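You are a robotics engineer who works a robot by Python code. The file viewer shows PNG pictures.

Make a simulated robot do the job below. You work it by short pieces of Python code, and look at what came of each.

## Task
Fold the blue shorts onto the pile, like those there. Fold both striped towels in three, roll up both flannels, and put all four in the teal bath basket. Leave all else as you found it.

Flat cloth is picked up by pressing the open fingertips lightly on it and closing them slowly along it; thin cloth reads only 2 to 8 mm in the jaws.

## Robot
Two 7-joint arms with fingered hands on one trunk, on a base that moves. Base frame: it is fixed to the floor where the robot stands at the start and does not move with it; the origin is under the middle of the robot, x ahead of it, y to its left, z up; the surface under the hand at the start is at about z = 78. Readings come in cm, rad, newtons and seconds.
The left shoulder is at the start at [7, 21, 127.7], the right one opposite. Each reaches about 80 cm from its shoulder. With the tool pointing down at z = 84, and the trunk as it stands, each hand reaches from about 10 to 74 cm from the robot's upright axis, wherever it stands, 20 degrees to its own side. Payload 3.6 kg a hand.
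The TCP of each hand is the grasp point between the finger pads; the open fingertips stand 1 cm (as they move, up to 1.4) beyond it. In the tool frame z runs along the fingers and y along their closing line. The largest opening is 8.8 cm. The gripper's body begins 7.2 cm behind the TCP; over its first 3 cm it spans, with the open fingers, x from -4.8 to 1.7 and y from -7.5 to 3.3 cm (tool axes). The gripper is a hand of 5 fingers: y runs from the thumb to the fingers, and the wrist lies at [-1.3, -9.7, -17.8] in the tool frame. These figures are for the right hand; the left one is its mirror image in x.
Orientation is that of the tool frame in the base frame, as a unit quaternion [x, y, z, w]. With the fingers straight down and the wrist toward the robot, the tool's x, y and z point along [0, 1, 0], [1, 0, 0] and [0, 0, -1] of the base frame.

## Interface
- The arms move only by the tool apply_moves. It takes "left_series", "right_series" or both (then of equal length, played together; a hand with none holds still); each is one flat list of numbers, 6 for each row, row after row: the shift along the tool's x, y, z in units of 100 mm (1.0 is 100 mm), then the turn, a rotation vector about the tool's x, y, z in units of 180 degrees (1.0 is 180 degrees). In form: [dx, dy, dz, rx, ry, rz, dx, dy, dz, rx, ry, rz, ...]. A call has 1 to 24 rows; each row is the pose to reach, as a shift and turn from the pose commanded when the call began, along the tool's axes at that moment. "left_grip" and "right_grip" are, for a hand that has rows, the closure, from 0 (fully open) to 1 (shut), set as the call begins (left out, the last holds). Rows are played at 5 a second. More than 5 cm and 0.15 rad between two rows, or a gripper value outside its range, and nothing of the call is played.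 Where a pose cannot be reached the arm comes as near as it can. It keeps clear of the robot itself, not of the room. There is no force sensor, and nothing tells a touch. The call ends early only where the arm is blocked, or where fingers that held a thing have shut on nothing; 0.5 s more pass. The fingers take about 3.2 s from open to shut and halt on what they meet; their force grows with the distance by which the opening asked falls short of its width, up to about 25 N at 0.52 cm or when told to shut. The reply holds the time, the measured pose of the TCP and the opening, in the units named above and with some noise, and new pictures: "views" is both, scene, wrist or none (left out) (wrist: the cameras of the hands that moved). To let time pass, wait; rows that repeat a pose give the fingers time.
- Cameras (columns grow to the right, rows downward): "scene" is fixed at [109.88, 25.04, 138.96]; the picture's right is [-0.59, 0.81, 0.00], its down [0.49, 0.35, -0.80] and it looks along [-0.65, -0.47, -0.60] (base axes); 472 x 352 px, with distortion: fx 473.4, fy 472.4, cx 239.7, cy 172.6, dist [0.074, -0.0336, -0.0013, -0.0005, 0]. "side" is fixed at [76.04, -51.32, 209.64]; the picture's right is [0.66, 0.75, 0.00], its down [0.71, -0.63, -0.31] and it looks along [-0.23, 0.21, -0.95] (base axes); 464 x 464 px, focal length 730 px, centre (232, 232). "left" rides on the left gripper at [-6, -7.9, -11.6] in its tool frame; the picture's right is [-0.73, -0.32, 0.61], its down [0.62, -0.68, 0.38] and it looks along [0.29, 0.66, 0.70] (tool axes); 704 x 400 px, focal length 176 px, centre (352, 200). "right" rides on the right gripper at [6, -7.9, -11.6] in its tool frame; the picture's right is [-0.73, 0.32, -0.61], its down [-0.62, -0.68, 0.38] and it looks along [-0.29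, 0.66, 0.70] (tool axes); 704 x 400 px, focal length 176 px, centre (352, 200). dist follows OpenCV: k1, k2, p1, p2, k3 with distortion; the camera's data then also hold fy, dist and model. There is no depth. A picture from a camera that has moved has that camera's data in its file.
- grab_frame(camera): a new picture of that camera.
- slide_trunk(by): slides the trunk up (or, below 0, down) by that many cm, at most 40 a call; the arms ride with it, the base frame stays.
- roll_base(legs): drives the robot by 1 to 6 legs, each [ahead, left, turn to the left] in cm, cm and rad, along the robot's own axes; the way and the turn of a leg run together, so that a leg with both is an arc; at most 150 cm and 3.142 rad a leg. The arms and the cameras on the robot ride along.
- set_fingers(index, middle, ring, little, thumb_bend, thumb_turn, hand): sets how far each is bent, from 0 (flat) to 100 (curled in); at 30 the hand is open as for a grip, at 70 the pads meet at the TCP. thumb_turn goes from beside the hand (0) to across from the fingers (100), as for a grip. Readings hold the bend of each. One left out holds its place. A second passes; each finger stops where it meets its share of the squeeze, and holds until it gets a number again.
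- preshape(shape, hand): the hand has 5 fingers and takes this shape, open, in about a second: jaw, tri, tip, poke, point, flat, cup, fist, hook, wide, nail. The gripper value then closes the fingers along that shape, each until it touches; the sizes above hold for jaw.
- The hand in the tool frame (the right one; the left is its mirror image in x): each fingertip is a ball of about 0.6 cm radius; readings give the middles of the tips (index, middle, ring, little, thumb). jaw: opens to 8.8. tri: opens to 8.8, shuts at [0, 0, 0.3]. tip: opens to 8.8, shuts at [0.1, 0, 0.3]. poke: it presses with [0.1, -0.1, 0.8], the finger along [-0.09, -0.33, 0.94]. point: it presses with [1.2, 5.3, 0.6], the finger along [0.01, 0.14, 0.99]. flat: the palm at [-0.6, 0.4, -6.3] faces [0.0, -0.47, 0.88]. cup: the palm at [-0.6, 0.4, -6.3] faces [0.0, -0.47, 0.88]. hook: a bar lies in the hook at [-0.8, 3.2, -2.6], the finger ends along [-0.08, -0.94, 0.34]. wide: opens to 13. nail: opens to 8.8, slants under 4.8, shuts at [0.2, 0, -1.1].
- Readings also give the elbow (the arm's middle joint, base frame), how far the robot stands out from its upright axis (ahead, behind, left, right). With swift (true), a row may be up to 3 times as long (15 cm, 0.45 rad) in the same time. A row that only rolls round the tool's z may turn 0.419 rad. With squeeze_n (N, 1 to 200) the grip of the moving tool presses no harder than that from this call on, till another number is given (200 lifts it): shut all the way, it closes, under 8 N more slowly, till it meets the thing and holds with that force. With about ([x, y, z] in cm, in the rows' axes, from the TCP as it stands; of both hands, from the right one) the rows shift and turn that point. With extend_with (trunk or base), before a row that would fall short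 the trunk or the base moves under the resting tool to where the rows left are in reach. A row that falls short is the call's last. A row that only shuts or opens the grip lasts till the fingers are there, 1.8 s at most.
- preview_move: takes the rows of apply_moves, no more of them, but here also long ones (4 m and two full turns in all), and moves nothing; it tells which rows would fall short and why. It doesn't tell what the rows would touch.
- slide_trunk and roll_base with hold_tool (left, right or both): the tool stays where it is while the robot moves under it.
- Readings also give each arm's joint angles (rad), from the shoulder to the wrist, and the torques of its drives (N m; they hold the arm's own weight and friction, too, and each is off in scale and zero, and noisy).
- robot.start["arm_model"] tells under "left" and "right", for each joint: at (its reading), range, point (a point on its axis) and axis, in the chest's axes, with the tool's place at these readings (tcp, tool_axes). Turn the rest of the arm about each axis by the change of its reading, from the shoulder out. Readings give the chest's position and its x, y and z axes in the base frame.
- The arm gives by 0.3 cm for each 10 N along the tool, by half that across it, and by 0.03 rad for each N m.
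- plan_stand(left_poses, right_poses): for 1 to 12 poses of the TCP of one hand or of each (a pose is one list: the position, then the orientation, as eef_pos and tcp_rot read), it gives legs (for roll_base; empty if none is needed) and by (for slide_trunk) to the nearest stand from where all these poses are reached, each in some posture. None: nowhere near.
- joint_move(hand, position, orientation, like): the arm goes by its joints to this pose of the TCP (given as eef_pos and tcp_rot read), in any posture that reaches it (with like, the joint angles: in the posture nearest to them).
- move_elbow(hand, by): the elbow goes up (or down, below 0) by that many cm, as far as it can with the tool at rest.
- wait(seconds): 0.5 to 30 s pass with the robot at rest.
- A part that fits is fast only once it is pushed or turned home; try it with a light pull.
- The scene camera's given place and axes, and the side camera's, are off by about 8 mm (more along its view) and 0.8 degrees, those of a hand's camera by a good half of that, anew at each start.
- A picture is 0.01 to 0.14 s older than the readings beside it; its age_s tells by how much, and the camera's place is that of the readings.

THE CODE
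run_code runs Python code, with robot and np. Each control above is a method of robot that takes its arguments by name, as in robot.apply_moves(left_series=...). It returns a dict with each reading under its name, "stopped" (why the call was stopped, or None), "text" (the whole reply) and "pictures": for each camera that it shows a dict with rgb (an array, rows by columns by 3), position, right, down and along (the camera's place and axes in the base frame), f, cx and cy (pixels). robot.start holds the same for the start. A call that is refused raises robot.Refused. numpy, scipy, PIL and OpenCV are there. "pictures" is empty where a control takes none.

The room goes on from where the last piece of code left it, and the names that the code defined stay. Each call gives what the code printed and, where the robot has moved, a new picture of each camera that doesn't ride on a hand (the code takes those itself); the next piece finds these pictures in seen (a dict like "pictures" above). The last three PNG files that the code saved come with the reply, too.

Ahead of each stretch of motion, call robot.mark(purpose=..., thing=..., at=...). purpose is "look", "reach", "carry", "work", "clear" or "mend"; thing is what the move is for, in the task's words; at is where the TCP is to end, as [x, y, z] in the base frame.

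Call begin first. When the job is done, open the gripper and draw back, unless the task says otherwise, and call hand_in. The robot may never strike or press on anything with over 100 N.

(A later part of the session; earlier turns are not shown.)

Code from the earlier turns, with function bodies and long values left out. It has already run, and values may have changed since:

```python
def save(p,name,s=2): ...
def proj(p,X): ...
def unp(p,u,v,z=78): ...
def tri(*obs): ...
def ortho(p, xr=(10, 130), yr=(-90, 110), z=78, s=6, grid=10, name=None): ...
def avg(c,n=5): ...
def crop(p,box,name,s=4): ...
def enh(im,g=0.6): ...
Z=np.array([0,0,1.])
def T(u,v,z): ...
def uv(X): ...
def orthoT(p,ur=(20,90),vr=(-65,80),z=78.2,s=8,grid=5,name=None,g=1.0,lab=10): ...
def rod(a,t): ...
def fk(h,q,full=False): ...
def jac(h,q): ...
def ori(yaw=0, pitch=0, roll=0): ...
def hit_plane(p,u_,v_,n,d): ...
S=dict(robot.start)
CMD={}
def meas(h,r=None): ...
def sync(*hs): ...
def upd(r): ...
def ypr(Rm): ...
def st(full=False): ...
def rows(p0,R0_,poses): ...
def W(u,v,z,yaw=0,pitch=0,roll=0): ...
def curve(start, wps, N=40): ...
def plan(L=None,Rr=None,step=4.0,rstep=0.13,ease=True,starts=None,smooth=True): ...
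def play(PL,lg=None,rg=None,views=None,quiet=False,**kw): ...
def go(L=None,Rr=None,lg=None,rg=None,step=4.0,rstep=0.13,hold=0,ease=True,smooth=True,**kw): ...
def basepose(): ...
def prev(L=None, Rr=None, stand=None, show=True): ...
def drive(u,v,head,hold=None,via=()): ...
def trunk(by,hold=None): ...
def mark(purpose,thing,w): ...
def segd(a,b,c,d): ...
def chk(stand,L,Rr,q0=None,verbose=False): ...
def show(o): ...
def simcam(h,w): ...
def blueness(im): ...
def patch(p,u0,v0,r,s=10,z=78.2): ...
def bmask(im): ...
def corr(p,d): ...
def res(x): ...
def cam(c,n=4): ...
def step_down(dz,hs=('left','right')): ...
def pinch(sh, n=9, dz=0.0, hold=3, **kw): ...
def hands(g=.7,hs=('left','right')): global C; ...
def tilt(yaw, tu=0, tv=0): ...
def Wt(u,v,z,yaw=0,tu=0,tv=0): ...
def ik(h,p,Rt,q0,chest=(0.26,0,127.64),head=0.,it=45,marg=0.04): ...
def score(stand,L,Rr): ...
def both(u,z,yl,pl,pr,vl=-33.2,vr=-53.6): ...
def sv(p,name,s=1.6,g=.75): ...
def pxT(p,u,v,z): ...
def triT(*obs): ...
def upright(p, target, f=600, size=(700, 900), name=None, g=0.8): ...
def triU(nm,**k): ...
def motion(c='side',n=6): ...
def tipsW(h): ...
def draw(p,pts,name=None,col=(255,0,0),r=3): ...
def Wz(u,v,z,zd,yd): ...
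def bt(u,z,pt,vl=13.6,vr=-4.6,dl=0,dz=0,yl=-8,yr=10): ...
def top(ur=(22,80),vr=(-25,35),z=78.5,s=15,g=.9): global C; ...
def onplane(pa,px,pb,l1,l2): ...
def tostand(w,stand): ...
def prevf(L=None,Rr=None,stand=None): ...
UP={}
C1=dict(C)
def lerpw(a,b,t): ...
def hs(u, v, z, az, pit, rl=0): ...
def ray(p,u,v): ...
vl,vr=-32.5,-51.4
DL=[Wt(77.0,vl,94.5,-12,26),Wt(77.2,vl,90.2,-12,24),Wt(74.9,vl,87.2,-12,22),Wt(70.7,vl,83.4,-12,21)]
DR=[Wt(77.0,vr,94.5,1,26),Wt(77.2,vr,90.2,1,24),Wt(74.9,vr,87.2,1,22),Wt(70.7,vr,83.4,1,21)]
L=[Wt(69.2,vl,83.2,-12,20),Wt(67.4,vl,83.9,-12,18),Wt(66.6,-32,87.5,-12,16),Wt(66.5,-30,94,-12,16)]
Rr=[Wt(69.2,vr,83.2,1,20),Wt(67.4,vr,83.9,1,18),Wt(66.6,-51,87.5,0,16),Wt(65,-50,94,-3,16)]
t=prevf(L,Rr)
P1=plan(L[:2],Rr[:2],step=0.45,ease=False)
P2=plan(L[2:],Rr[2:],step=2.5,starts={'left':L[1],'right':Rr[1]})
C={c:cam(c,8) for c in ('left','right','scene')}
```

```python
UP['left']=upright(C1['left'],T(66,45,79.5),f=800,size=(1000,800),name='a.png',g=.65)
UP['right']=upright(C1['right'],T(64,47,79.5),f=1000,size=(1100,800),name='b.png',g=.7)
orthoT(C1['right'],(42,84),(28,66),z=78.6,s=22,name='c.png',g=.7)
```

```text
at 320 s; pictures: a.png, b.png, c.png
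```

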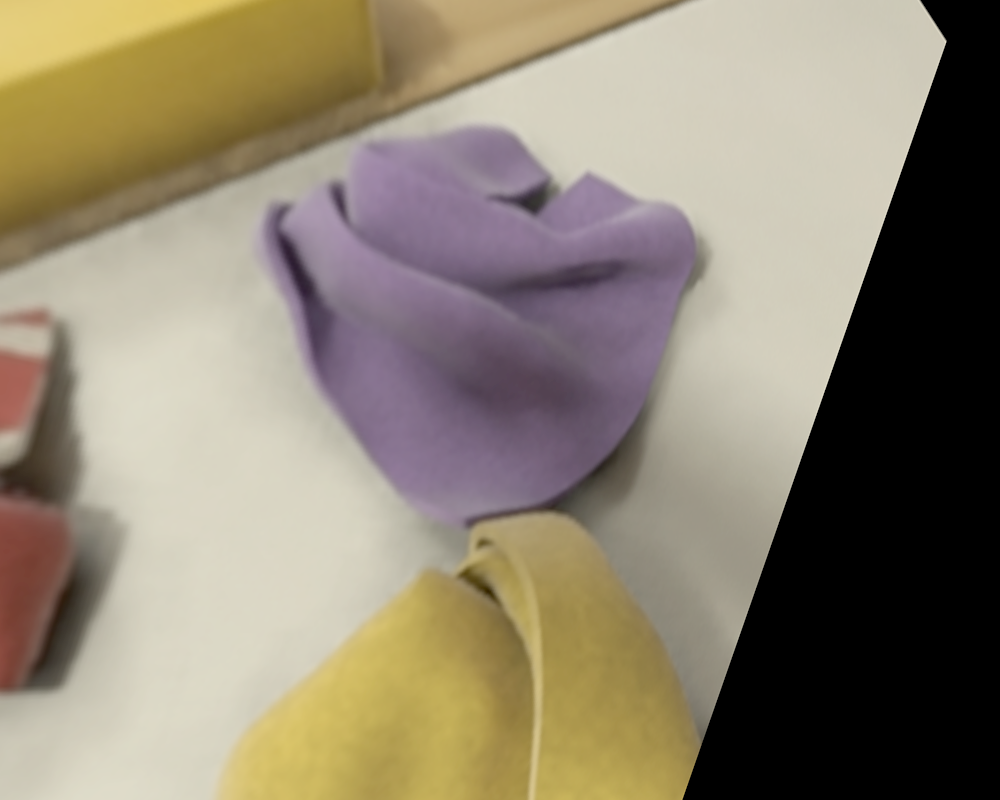

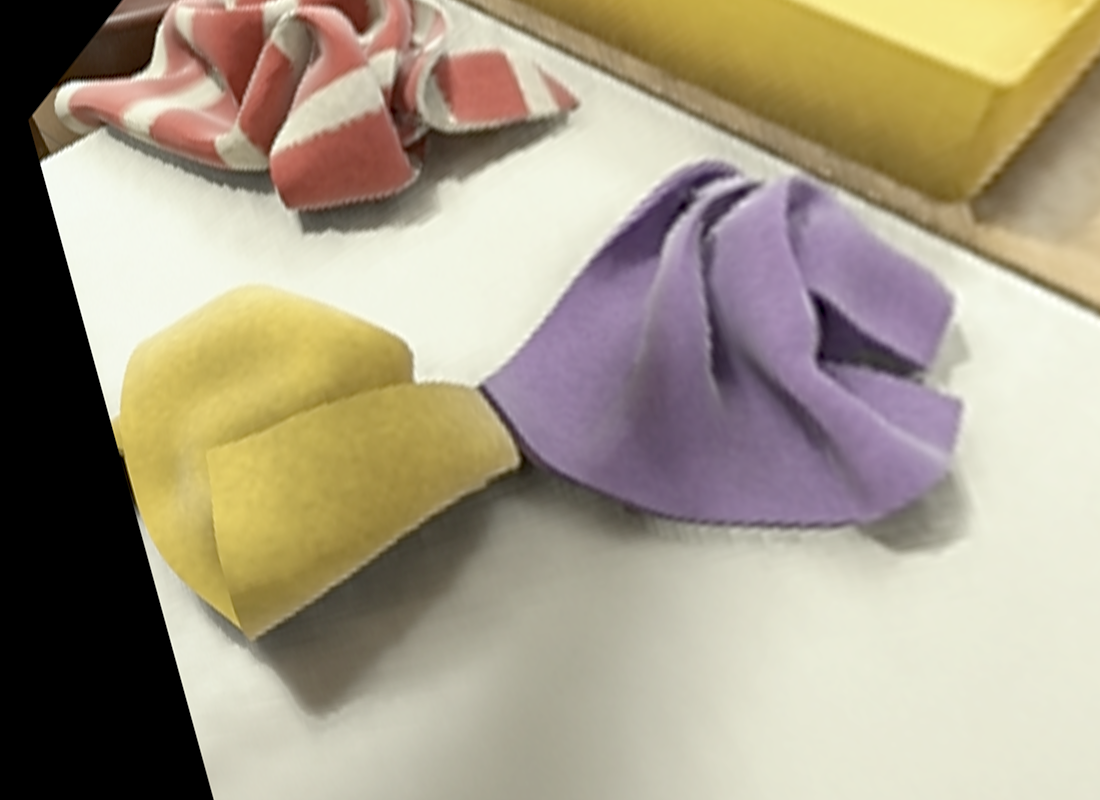

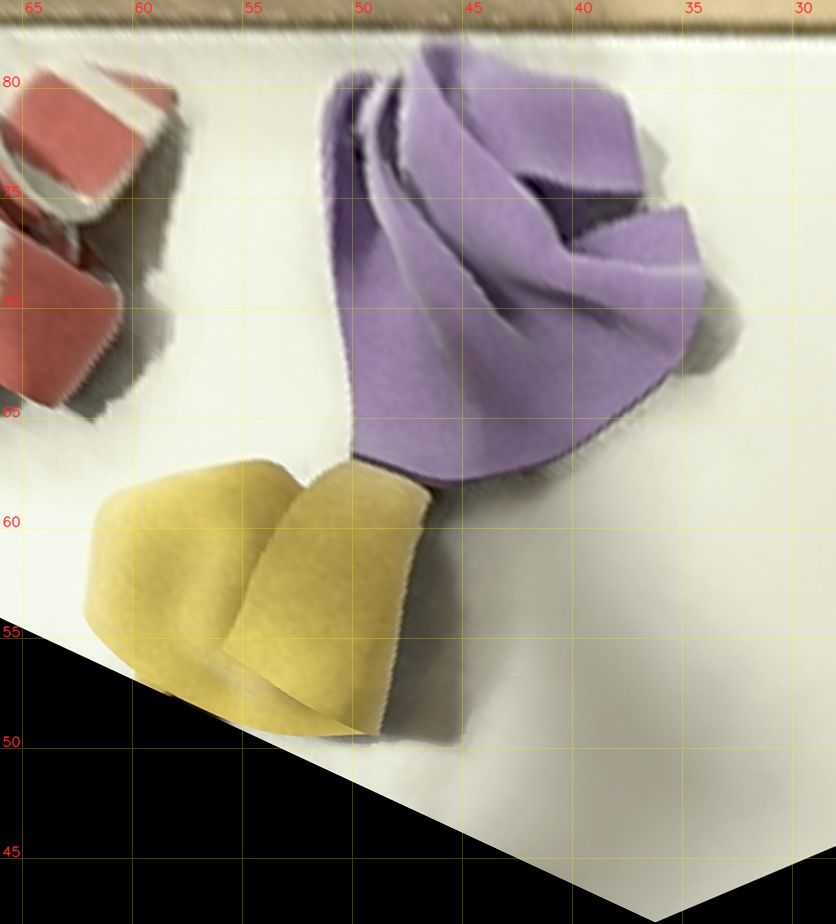

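```python
stand=(6.5,34,10,S['chest position'][2])
print(score(stand,[Wt(66.3,48,79,-5,0)],[Wt(69,37.5,79,55,0)]),score(stand,[Wt(66.3,48,79,-5,0)],[Wt(71.8,37.6,79,90,0)]))
Lf=[Wt(62,51,95,-5,10)];Rf=[W(63,27,95,40,8)]
L=tostand(Lf,stand);Rr=tostand(Rf,stand)
print([uv(w[0]).round(1) for w in L+Rr])
t=prevf(L,Rr);print(t)
print(prevf(L+tostand([Wt(66.3,48,79,-5,0)],stand),Rr+tostand([Wt(69,37.5,79,55,0)],stand)))
```

```text
(0.0, 0.6, 58, 11) (4.4, 0.32, 60, 12)
[array([ 72.1, -20.6,  95. ]), array([ 61. , -41.9,  95. ])]
ok
ok
at 320 s; pictures: scene, side
```

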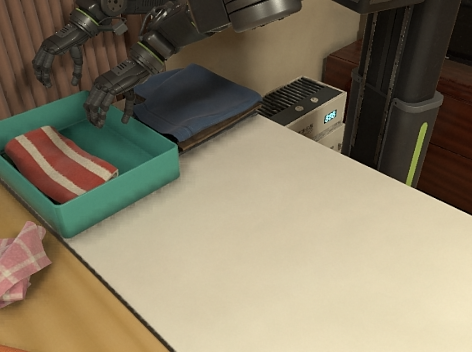

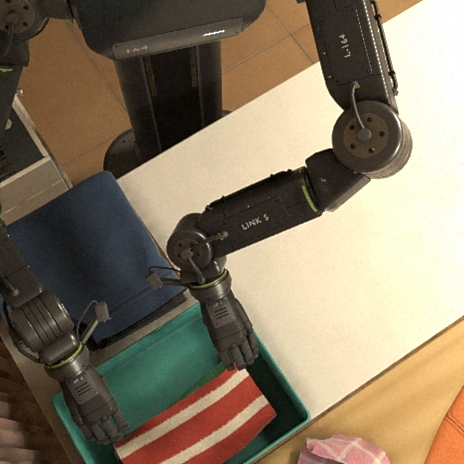

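```python
stand=(12,34,16,S['chest position'][2])
Lf=[Wt(64,52,94,-5,10)];Rf=[W(66,27,94,48,6)]
L=tostand(Lf,stand);Rr=tostand(Rf,stand)
print([uv(w[0]).round(1) for w in L+Rr])
t=prevf(L,Rr);print(t)
print(prevf(L+tostand([Wt(66.3,48,79,-5,0)],stand),Rr+tostand([Wt(69,37.5,79,55,0)],stand)))
print(prevf(L+tostand([Wt(66.3,48,79,-5,0)],stand),Rr+tostand([Wt(71.8,37.6,79,90,0)],stand)))
if t=='ok':
    mark('reach','purple flannel',Wt(66.3,48,79))
    go(L,Rr,lg=0.59,rg=0.59)
    drive(12,34,16)
    C={c:cam(c,6) for c in ('left','right')}
    UP['left']=upright(C['left'],T(69,43,79.5),f=750,size=(1000,800),name='a.png',g=.65)
    UP['right']=upright(C['right'],T(69,43,79.5),f=800,size=(1000,800),name='b.png',g=.7)
    orthoT(C['left'],(55,84),(28,60),z=78.6,s=28,name='c.png',g=.65)
```

```text
[array([ 68.2, -23.5,  94. ]), array([ 55.1, -45. ,  94. ])]
ok
ok
ok
left uvz [ 68.24 -23.55  93.94] ypr [-41.2  10.    0.9] err [ 0.05 -0.   -0.06] gap 3.49 elbow [ 60.  11. 125.] q [ 1.59  0.46 -2.14  1.81  0.42 -0.82  1.66]
right uvz [ 55.16 -44.94  93.98] ypr [12.2  5.8  0.1] err [ 0.03  0.02 -0.02] gap 3.55 elbow [ 16. -54. 106.] q [ 0.28  0.83 -0.44  1.98  0.86 -1.03  0.05]
t 321.9 base uv [15.5 -7.6] head -19.9 chest z 126.5 stopped None
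left uvz [63.51 52.17 93.94] ypr [-4.9 10.   0.8] err [0. 0. 0.] gap 3.49 elbow [ 37.  75. 125.] q [ 1.59  0.46 -2.14  1.81  0.42 -0.82  1.66]
right uvz [65.62 27.25 94.04] ypr [48.3  5.9  0.1] err [0. 0. 0.] gap 3.55 elbow [ 39.  -3. 106.] q [ 0.28  0.83 -0.44  1.98  0.85 -1.03  0.05]
t 325.0 base uv [11.9 33.3] head 16.4 chest z 126.5 stopped None
at 325 s; pictures: scene, side, a.png, b.png, c.png
```

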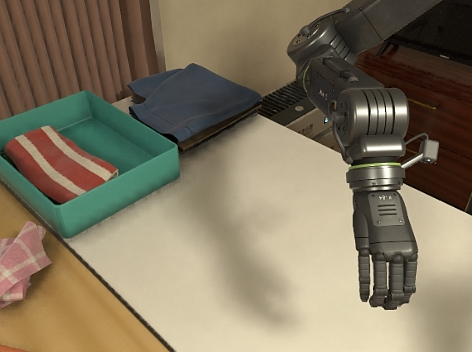

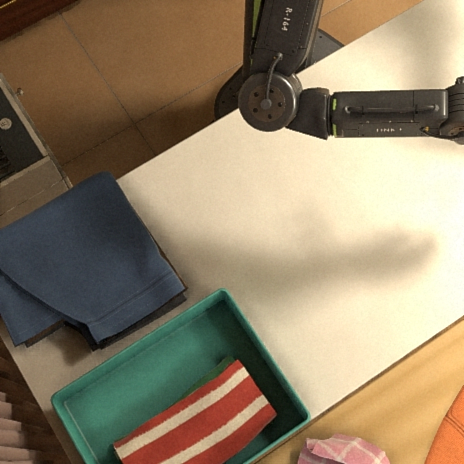

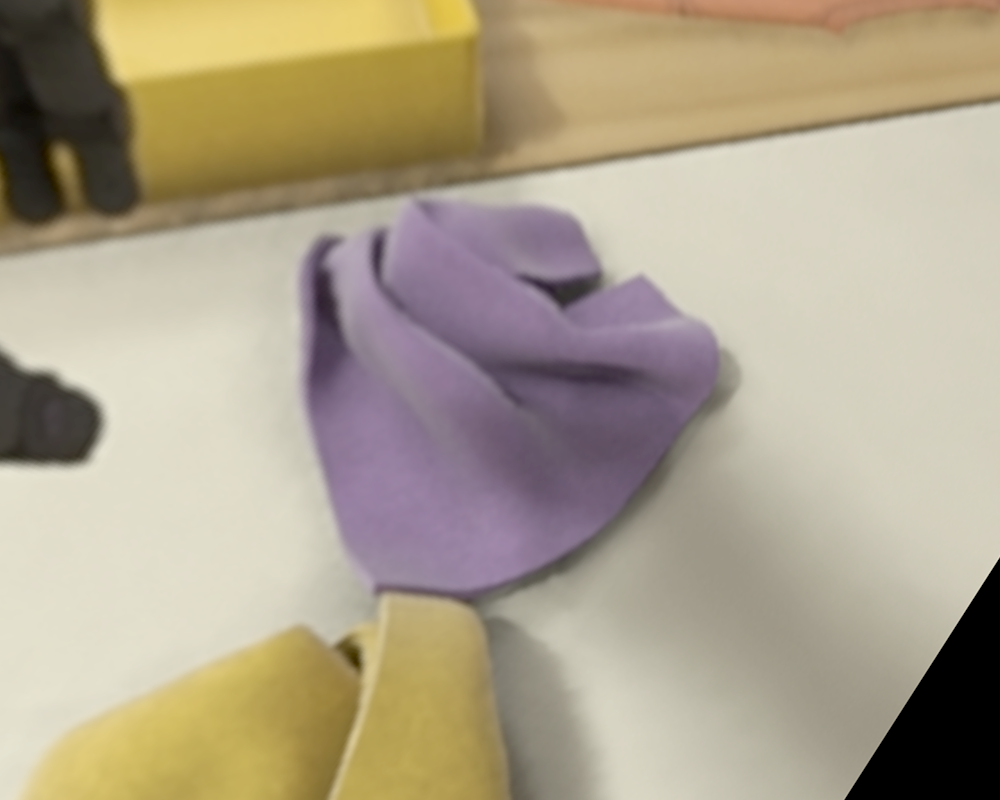

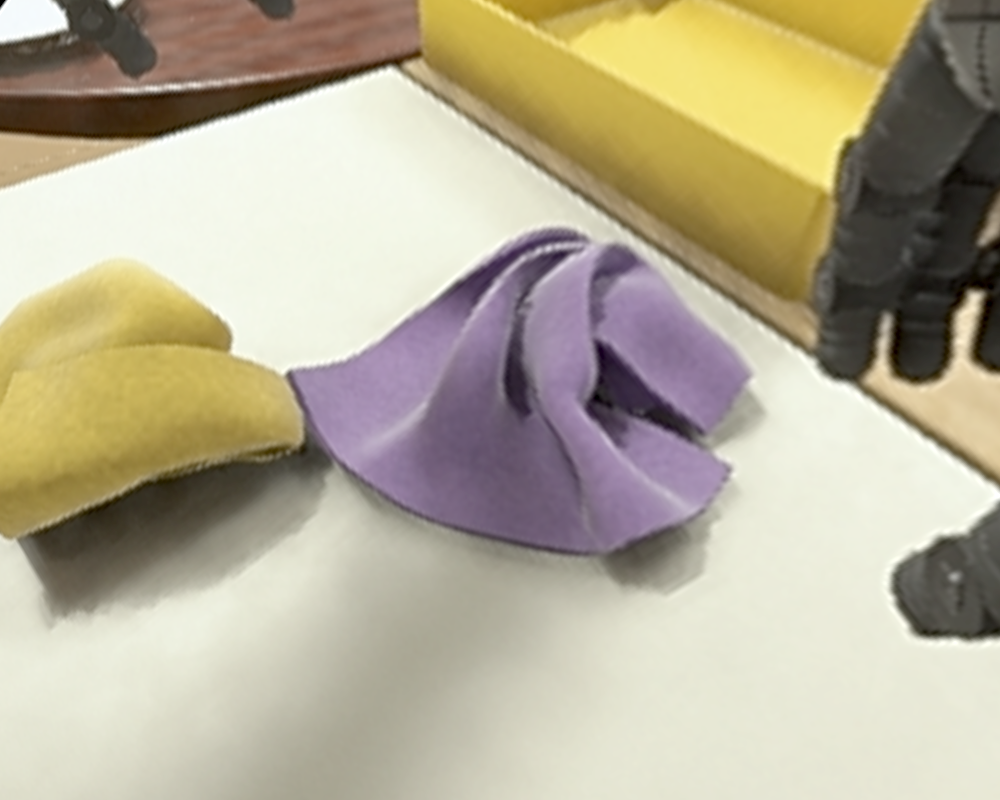

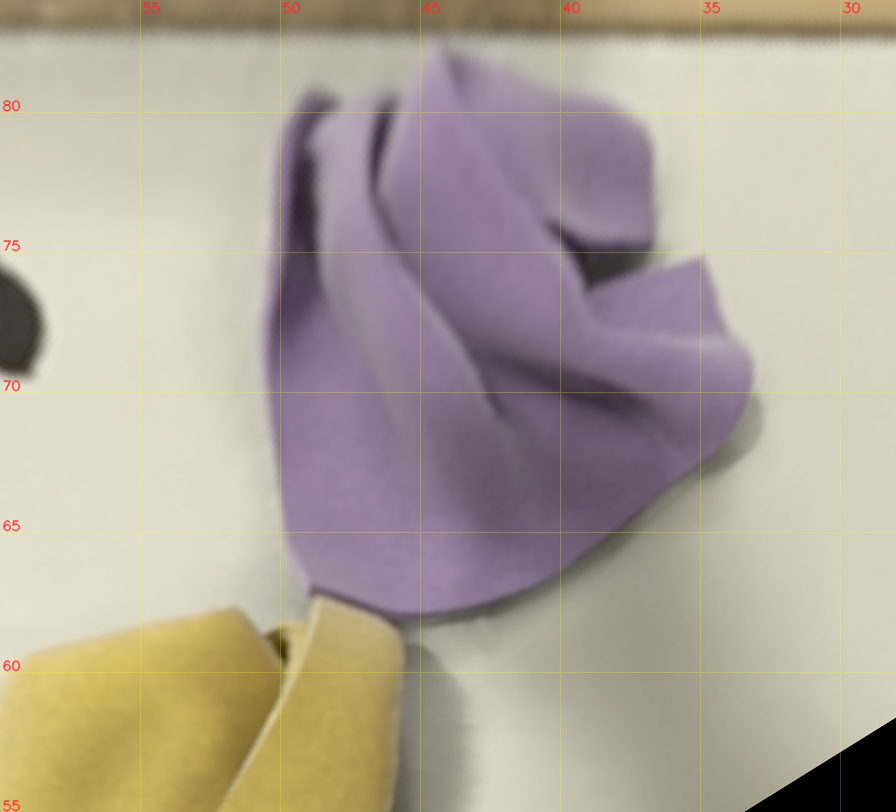

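```python
p2=triU('P2',left=(374,587),right=(290,372))
p1=triU('P1',left=(643,276),right=(731,466))
triU('hump top',left=(712,335),right=(690,512))
triU('hump foot',left=(700,410),right=(603,552))
triU('P3',left=(600,274),right=(707,433))
triU('flap in',left=(568,310),right=(620,445))
triU('crease end',left=(520,405),right=(528,418))
triU('ridge',left=(575,325),right=(580,405))
for x,y in ((470,596),(560,560),(620,512),(660,460)):
    for z in (78.4,79,79.6): 
        X=unp(UP['left'],x,y,z);print((x,y),z,uv(X).round(1),proj(UP['right'],X).round(0),end=' | ')
    print()
```

```text
P2 [62.2 48.8 80.7] [0.04 0.04]
P1 [74.7 34.9 78.6] [0.05 0.05]
hump top [70.4 33.8 79.9] [0.48 0.48]
hump foot [67.6 35.1 78.5] [0.28 0.28]
P3 [75.4 36.7 78.6] [0.03 0.03]
flap in [72.7 38.8 78.6] [0.65 0.65]
crease end [69.6 42.1 78.4] [0.27 0.27]
ridge [70.5 39.6 81.3] [0.08 0.08]
(470, 596) 78.4 [62.  45.8 78.4] [328. 454.] | (470, 596) 79 [61.8 45.8 79. ] [321. 447.] | (470, 596) 79.6 [61.6 45.8 79.6] [314. 440.] | 
(560, 560) 78.4 [62.5 42.4 78.4] [382. 500.] | (560, 560) 79 [62.3 42.5 79. ] [374. 493.] | (560, 560) 79.6 [62.1 42.6 79.6] [365. 485.] | 
(620, 512) 78.4 [63.8 39.7 78.4] [446. 529.] | (620, 512) 79 [63.5 39.9 79. ] [437. 521.] | (620, 512) 79.6 [63.3 40.  79.6] [428. 512.] | 
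(660, 460) 78.4 [65.5 37.5 78.4] [516. 544.] | (660, 460) 79 [65.2 37.7 79. ] [507. 536.] | (660, 460) 79.6 [64.9 37.9 79.6] [497. 527.] |
at 325 s; pictures: none, as the robot has not moved
```

```python
G=Wt(65.5,47.1,78.95,-3,0)
La=[Wt(65.2,48.3,87,-4,3),Wt(65.5,47.1,82.5,-3,0),G]
t=prevf(La);print(t)
if t=='ok':
    mark('reach','purple flannel',G)
    go(La,None,lg=0.63,step=2.0,quiet=True)
    pinch({'left':1.3},n=8,hold=2,quiet=True)
    st(True)
    hands(hs=('left',));C['right']=cam('right',4)
    UP['right']=upright(C['right'],T(67,46,79.5),f=1100,size=(1000,800),name='b.png',g=.7)
```

```text
ok
left uvz [66.81 46.96 79.2 ] ypr [-3.2  0.2  0.1] err [ 0.02 -0.07  0.25] gap 0.57 elbow [ 39.  65. 114.] q [ 1.21  0.12 -2.06  1.13  0.61 -0.64  1.4 ]
   bend [66.0, 69.0, 71.0, 71.0, 69.0, 100.0] tips [[-0.89, 1.05, 0.32], [0.89, 0.83, 0.16], [2.34, 0.33, 0.01], [3.61, 0.6, -1.03], [-0.3, -0.13, -0.1]] tau [12.22, -0.98, 3.62, 0.21, -0.07, 0.09, 0.11]
right uvz [65.6  27.13 94.03] ypr [48.3  6.   0.1] err [-0.01 -0.11 -0.01] gap 3.55 elbow [ 39.  -3. 106.] q [ 0.28  0.83 -0.44  1.98  0.85 -1.03  0.05]
   bend [54.0, 54.0, 53.0, 54.0, 54.0, 100.0] tips [[0.48, 2.27, 0.24], [-0.88, 2.37, 0.32], [-2.27, 2.56, 0.0], [-3.59, 2.56, -1.0], [-0.04, -2.52, 0.31]] tau [8.44, 6.71, 4.75, 4.11, -0.01, 0.42, -0.08]
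t 330.0 base uv [11.9 33.3] head 16.4 chest z 126.49 stopped None
at 330 s; pictures: scene, side, a.png, b.png
```

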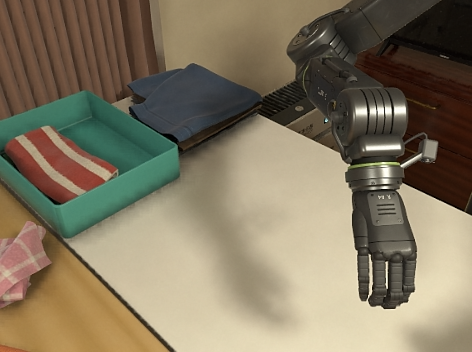

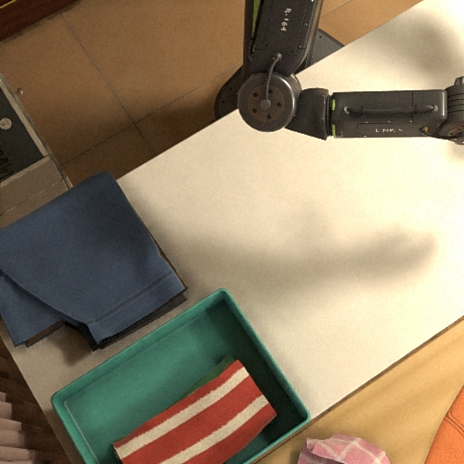

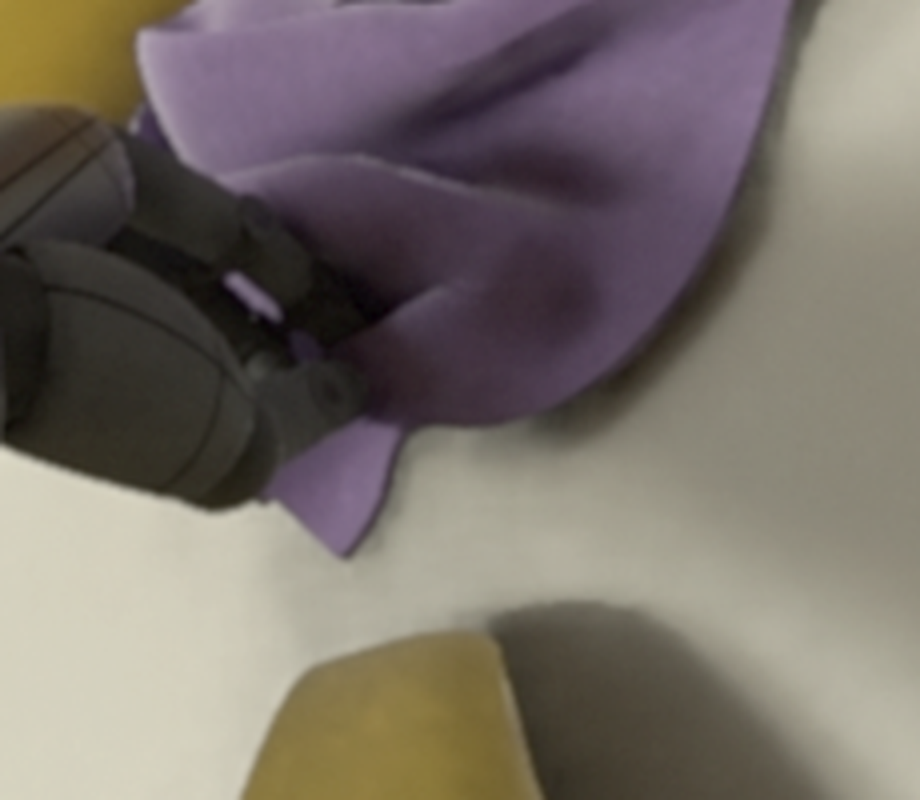

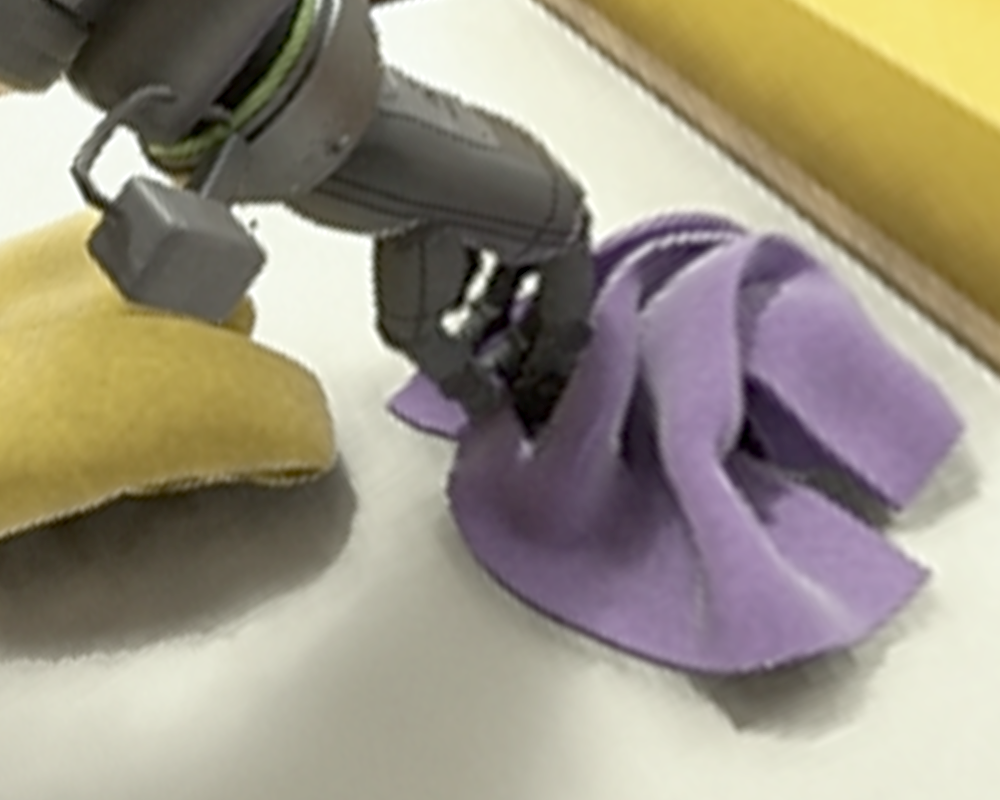

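```python
stand=(-4,6,0,S['chest position'][2])
Le=tostand([W(60,6,113,-22,32)],stand)[0];Re=tostand([W(54,-17,98,35,20)],stand)[0]
print(uv(Le[0]),uv(Re[0]))
L=[Wt(67.5,46.8,85,-3,3),Wt(70.5,47,100,-5,18),Le]
Rr=[lerpw(CMD['right'],Re,t) for t in (.2,.6,1)]
t=prevf(L,Rr);print(t)
if t=='ok':
    mark('carry','purple flannel',W(60,6,113))
    go(L,Rr,step=3.0,quiet=True);st(True)
    C={c:cam(c,1) for c in ('right',)}
    UP['right']=upright(C['right'],meas('left')[0]-Z*15,f=450,size=(900,900),name='a.png',g=.7)
```

```text
[ 73.29957039  51.35709769 113.        ] [74.03520424 27.5987551  98.        ]
ok
left uvz [ 73.32  51.22 113.06] ypr [-5.5 31.8 -0. ] err [ 0.02 -0.13  0.06] gap 0.11 elbow [ 36.  75. 130.] q [ 1.71  0.5  -1.85  1.74  0.38 -0.81  1.54]
   bend [63.0, 70.0, 71.0, 71.0, 72.0, 100.0] tips [[-0.58, 1.02, 0.38], [0.87, 0.61, 0.27], [2.25, 0.12, -0.03], [3.59, 0.3, -0.99], [-0.15, -0.01, -0.01]] tau [14.63, 0.08, 7.2, -0.94, -0.68, -0.01, 0.14]
right uvz [74.07 27.52 98.  ] ypr [51.4 20.   0.1] err [ 0.04 -0.08  0.  ] gap 3.56 elbow [ 41.  -2. 107.] q [ 0.42  0.78 -0.39  1.72  1.13 -0.83 -0.29]
   bend [54.0, 54.0, 53.0, 54.0, 54.0, 100.0] tips [[0.48, 2.27, 0.24], [-0.88, 2.37, 0.32], [-2.27, 2.56, 0.0], [-3.59, 2.56, -1.0], [-0.04, -2.52, 0.31]] tau [10.36, 6.2, 5.06, 4.55, 0.0, 0.59, -0.04]
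t 333.2 base uv [11.9 33.3] head 16.4 chest z 126.3 stopped None
at 333 s; pictures: scene, side, a.png
```

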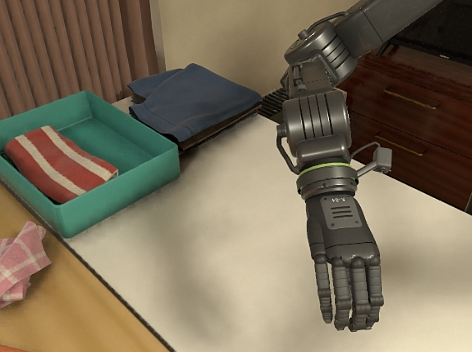

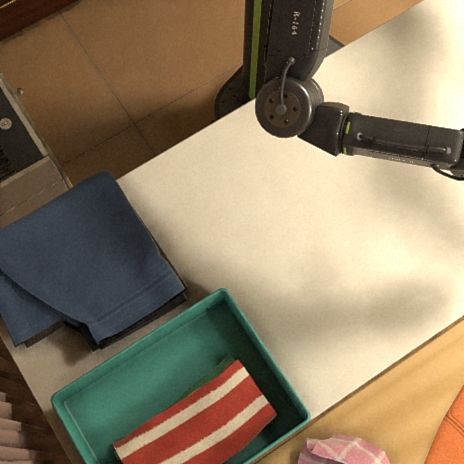

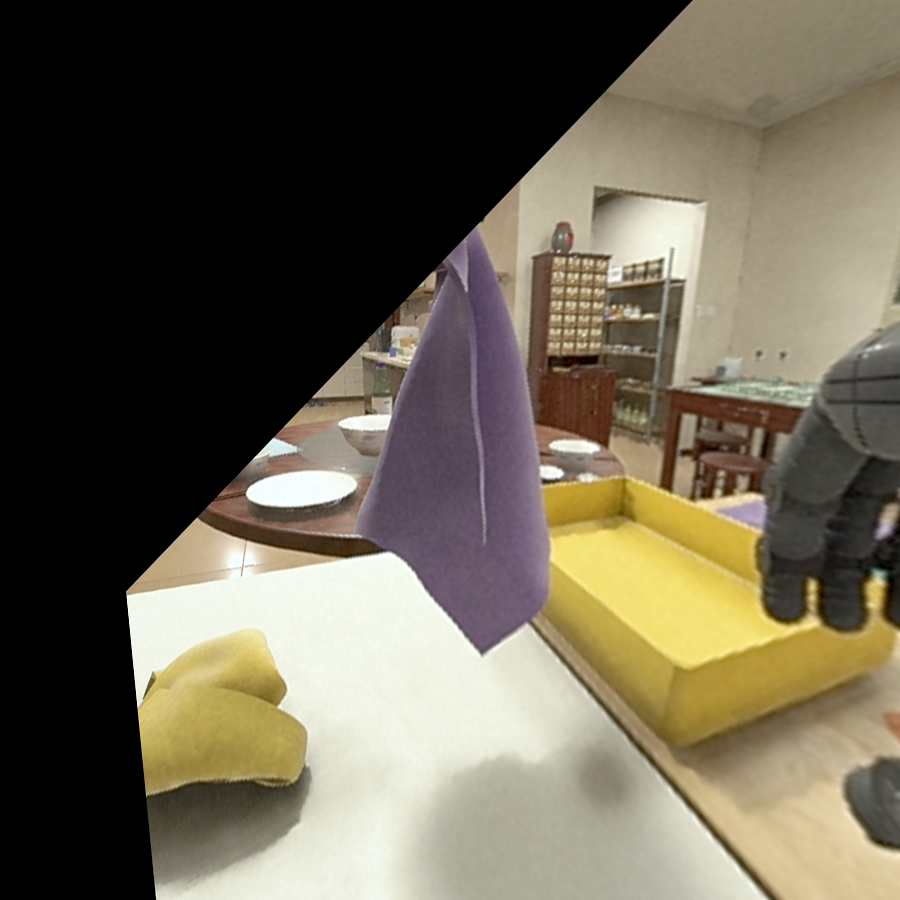

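```python
drive(-4,6,0)
import time
time.sleep(1.0)
C={c:cam(c,2) for c in ('right','left','scene','side')}
M0=meas('left')[0]-Z*15
UP['right']=upright(C['right'],M0,f=550,size=(800,900),name='a.png',g=.7)
UP['scene']=upright(C['scene'],M0,f=1400,size=(800,900),name='b.png',g=.7)
UP['side']=upright(C['side'],M0,f=3000,size=(800,800),name='c.png',g=.7)
UP['left']=upright(C['left'],M0,f=450,size=(800,900),g=.7)
```

```text
left uvz [ 59.39   5.57 113.01] ypr [-21.9  31.8   0. ] err [0. 0. 0.] gap 0.11 elbow [ 31.  39. 130.] q [ 1.71  0.5  -1.85  1.74  0.38 -0.81  1.54]
right uvz [ 53.36 -17.39  97.98] ypr [34.8 20.  -0. ] err [0. 0. 0.] gap 3.55 elbow [ 14. -36. 107.] q [ 0.42  0.79 -0.39  1.72  1.13 -0.82 -0.29]
t 339.1 base uv [-4.8  6.1] head 0.0 chest z 126.31 stopped None
at 341 s; pictures: scene, side, a.png, b.png, c.png
```

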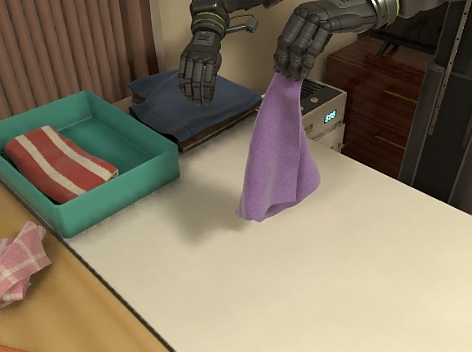

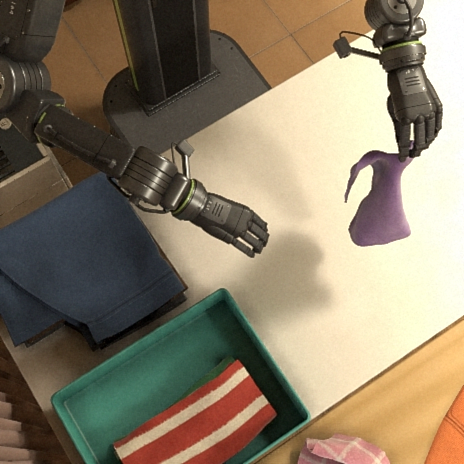

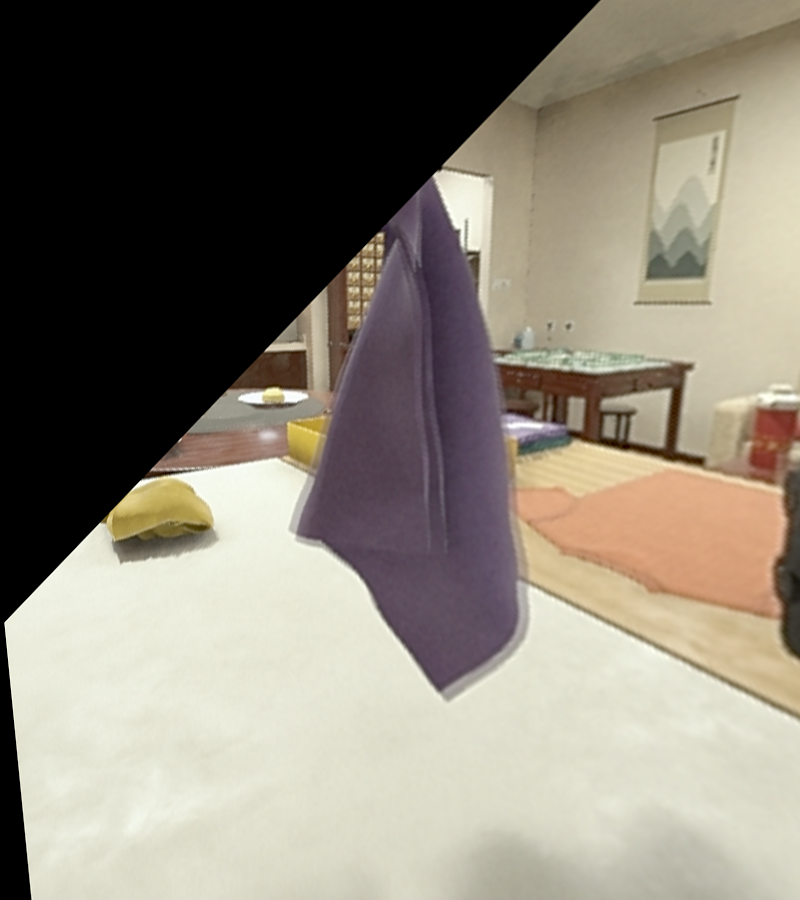

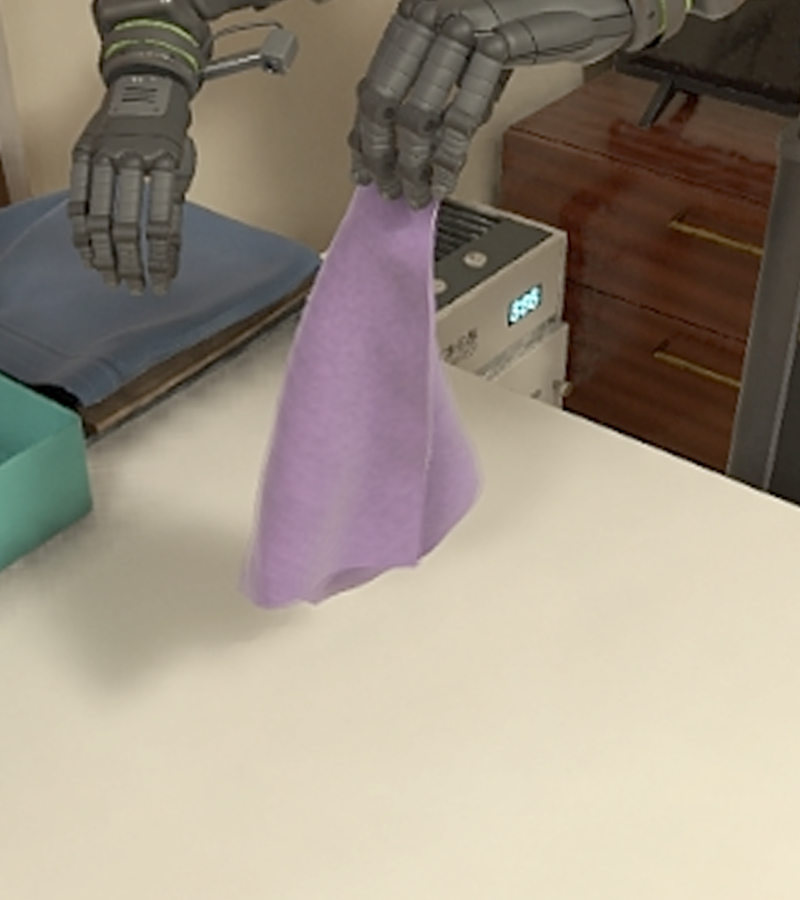

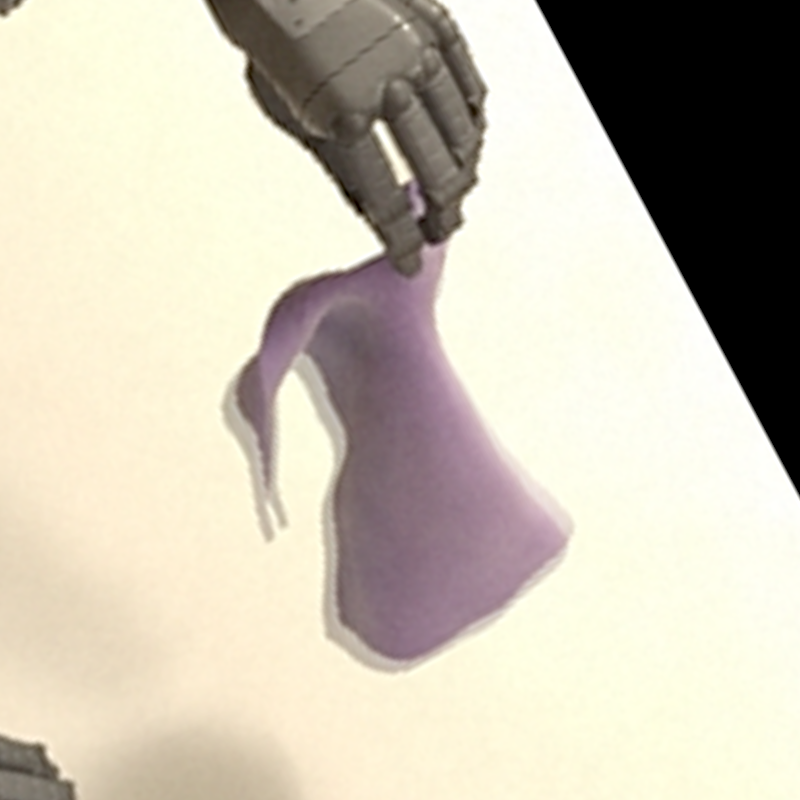

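```python
C={c:cam(c,1) for c in ('right','side','scene','left')}
UP['right']=upright(C['right'],M0,f=550,size=(800,900),name='a.png',g=.55)
UP['side']=upright(C['side'],M0,f=3000,size=(800,800),name='b.png',g=.7)
UP['scene']=upright(C['scene'],M0,f=1400,size=(800,900),g=.7)
UP['left']=upright(C['left'],M0,f=450,size=(800,900),name='c.png',g=.55)
```

```text
at 344 s; pictures: a.png, b.png, c.png
```

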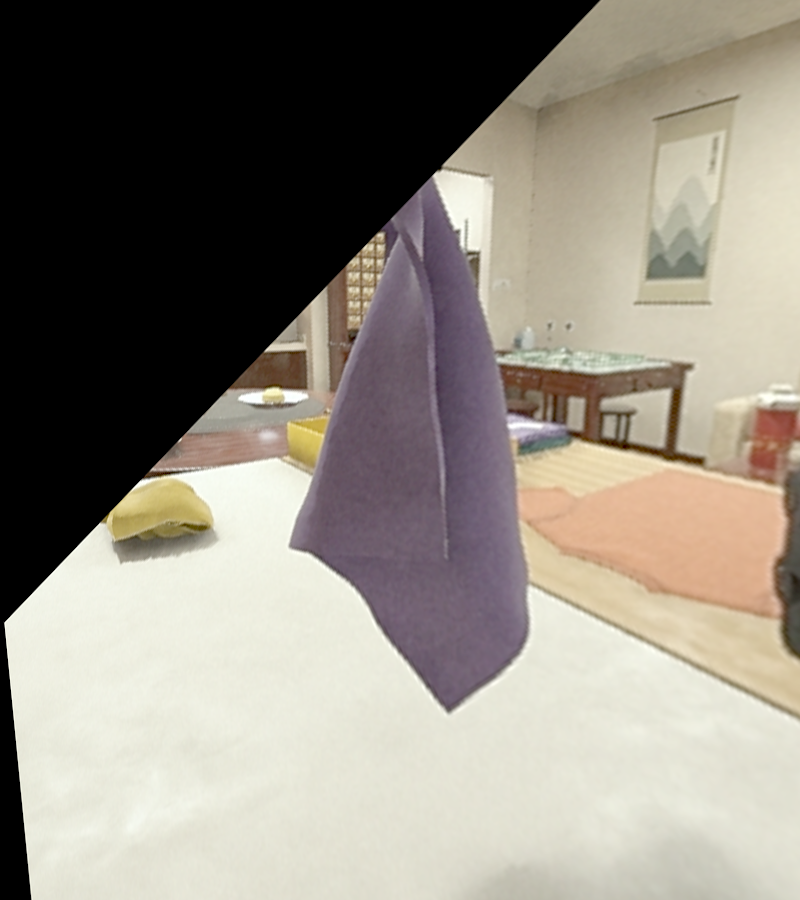

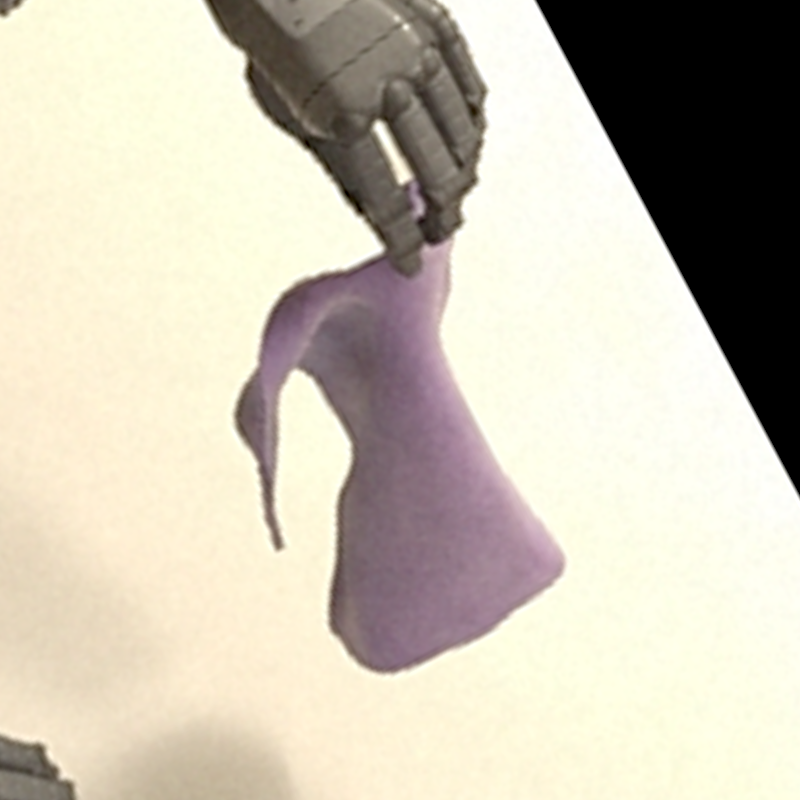

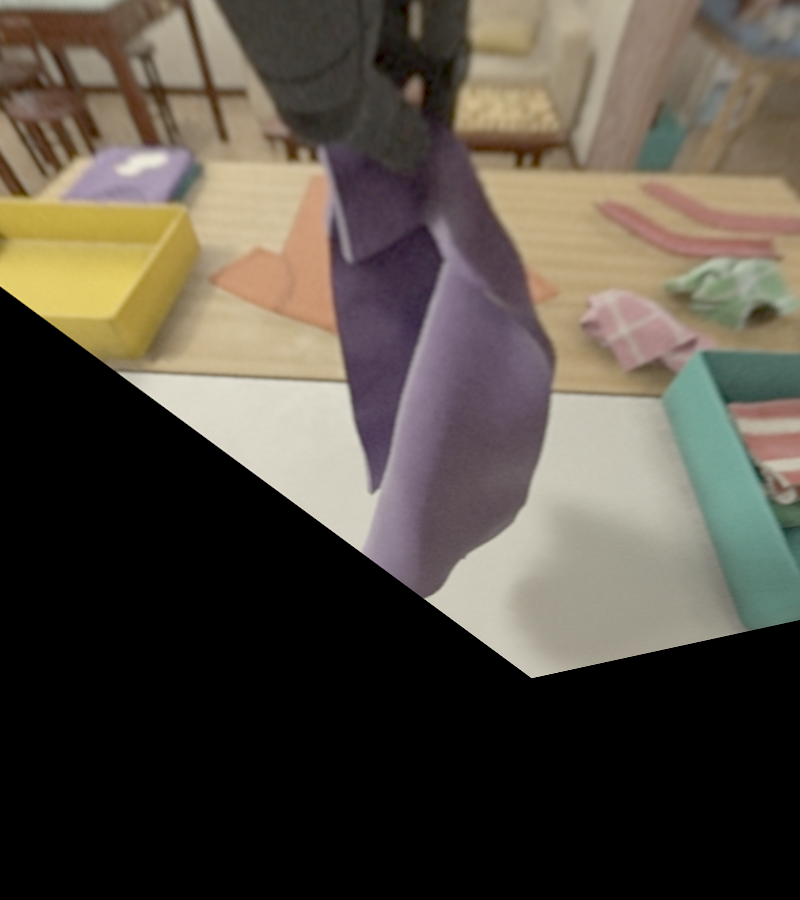

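```python
p1=triU('P1',right=(447,558),side=(281,549))
print(proj(UP['left'],T(*p1)))
triU('fold',right=(292,546),side=(285,300))
for px in ((270,480),(240,420),(262,350)):
    for z in (93,95,97): print(px,z,uv(unp(UP['side'],*px,z)).round(1),proj(UP['right'],unp(UP['side'],*px,z)).round(0),end=' | ')
    print()
triU('bottom tip',right=(450,713),side=(350,470))
print(uv(UP['right']['position']))
stand=(-4.8,6.1,0,126.3)
for az,pit,rl in((100,0,0),(110,-10,0),(120,-10,10),(100,-20,10),(115,0,0)):
    w=[hs(57,-10,96,az-20,pit-15,rl+30),hs(57.5,-5,95,az,pit,rl),hs(56,0,95,az,pit,rl)]
    print(az,pit,rl,chk(stand,None,w,None,True)[-1]['right'][:5],prevf(None,w)[:120])
```

```text
P1 [57.2 -1.1 94.4] [0.12 0.12]
[511.41464223 520.91449526]
fold [52.7  8.8 93.2] [1.11 1.11]
(270, 480) 93 [55.1  1.8 93. ] [379. 574.] | (270, 480) 95 [55.6  1.1 95. ] [394. 540.] | (270, 480) 97 [56.   0.4 97. ] [411. 504.] | 
(240, 420) 93 [52.7  3.7 93. ] [318. 574.] | (240, 420) 95 [53.2  3.  95. ] [333. 540.] | (240, 420) 97 [53.7  2.2 97. ] [349. 504.] | 
(262, 350) 93 [52.   7.1 93. ] [275. 555.] | (262, 350) 95 [52.5  6.3 95. ] [289. 523.] | (262, 350) 97 [53.   5.5 97. ] [303. 489.] | 
bottom tip [57.8  3.4 84.8] [3.46 3.46]
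[ 40.44396318 -18.72432056 106.31442309]
100 0 0 (np.float64(0.0), 58, 6, np.float64(0.32), [22.0, -19.0, 103.0]) ok
110 -10 0 (np.float64(0.0), 59, 6, np.float64(0.21), [26.0, -20.0, 107.0]) ok
120 -10 10 (np.float64(2.9), 60, 6, np.float64(0.04), [28.0, -19.0, 110.0]) [14 rows] right hand would fall short: row 8, 9, 10, 11, 12, 13, 14 (row 8: joint 6 at its end (1 is at the shoulder); s
100 -20 10 (np.float64(0.0), 56, 6, np.float64(0.46), [21.0, -22.0, 103.0]) ok
115 0 0 (np.float64(2.0), 60, 6, np.float64(0.04), [27.0, -18.0, 108.0]) [16 rows] right hand would fall short: row 11, 12, 13, 14, 15, 16 (row 11: joint 6 at its end (1 is at the shoulder); sh
at 347 s; pictures: scene, side
```

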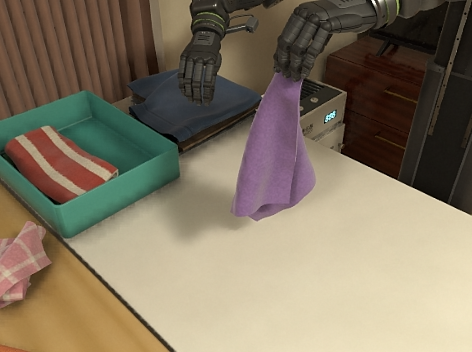

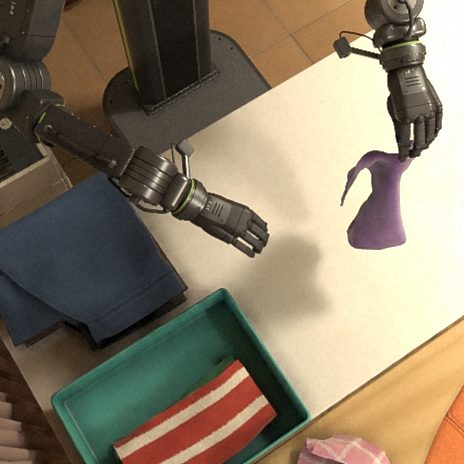

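```python
Rr=[hs(56,-12,96.8,78,-28,38),hs(57.3,-6,96,98,-6,4),hs(56.8,-2.5,96,102,-3,0)]
G=hs(56.1,0.7,96,102,-3,0)
t=prevf(None,Rr+[G]);print(t)
if t=='ok':
    mark('reach','purple flannel',G)
    go(None,Rr,rg=0.52,step=2.5,quiet=True)
    C={c:cam(c,1) for c in ('right','side')}
    UP['right']=upright(C['right'],T(56.5,0,95),f=550,size=(800,700),name='a.png',g=.55)
    UP['side']=upright(C['side'],T(56.5,0,95),f=4000,size=(800,800),name='b.png',g=.7)
    st()
```

```text
ok
left uvz [ 59.4    5.63 113.02] ypr [-21.9  31.9  -0.1] err [0.01 0.06 0.01] gap 0.11 elbow [ 31.  39. 130.] q [ 1.71  0.5  -1.85  1.74  0.38 -0.81  1.54]
right uvz [56.81 -2.47 96.  ] ypr [12.1  0.2 87.2] err [0.01 0.03 0.  ] gap 4.12 elbow [ 23. -22. 104.] q [ 0.65  0.24 -0.29  0.76  2.   -1.11 -0.24]
t 350.6 base uv [-4.8  6.1] head -0.1 chest z 126.31 stopped None
at 351 s; pictures: scene, side, a.png, b.png
```

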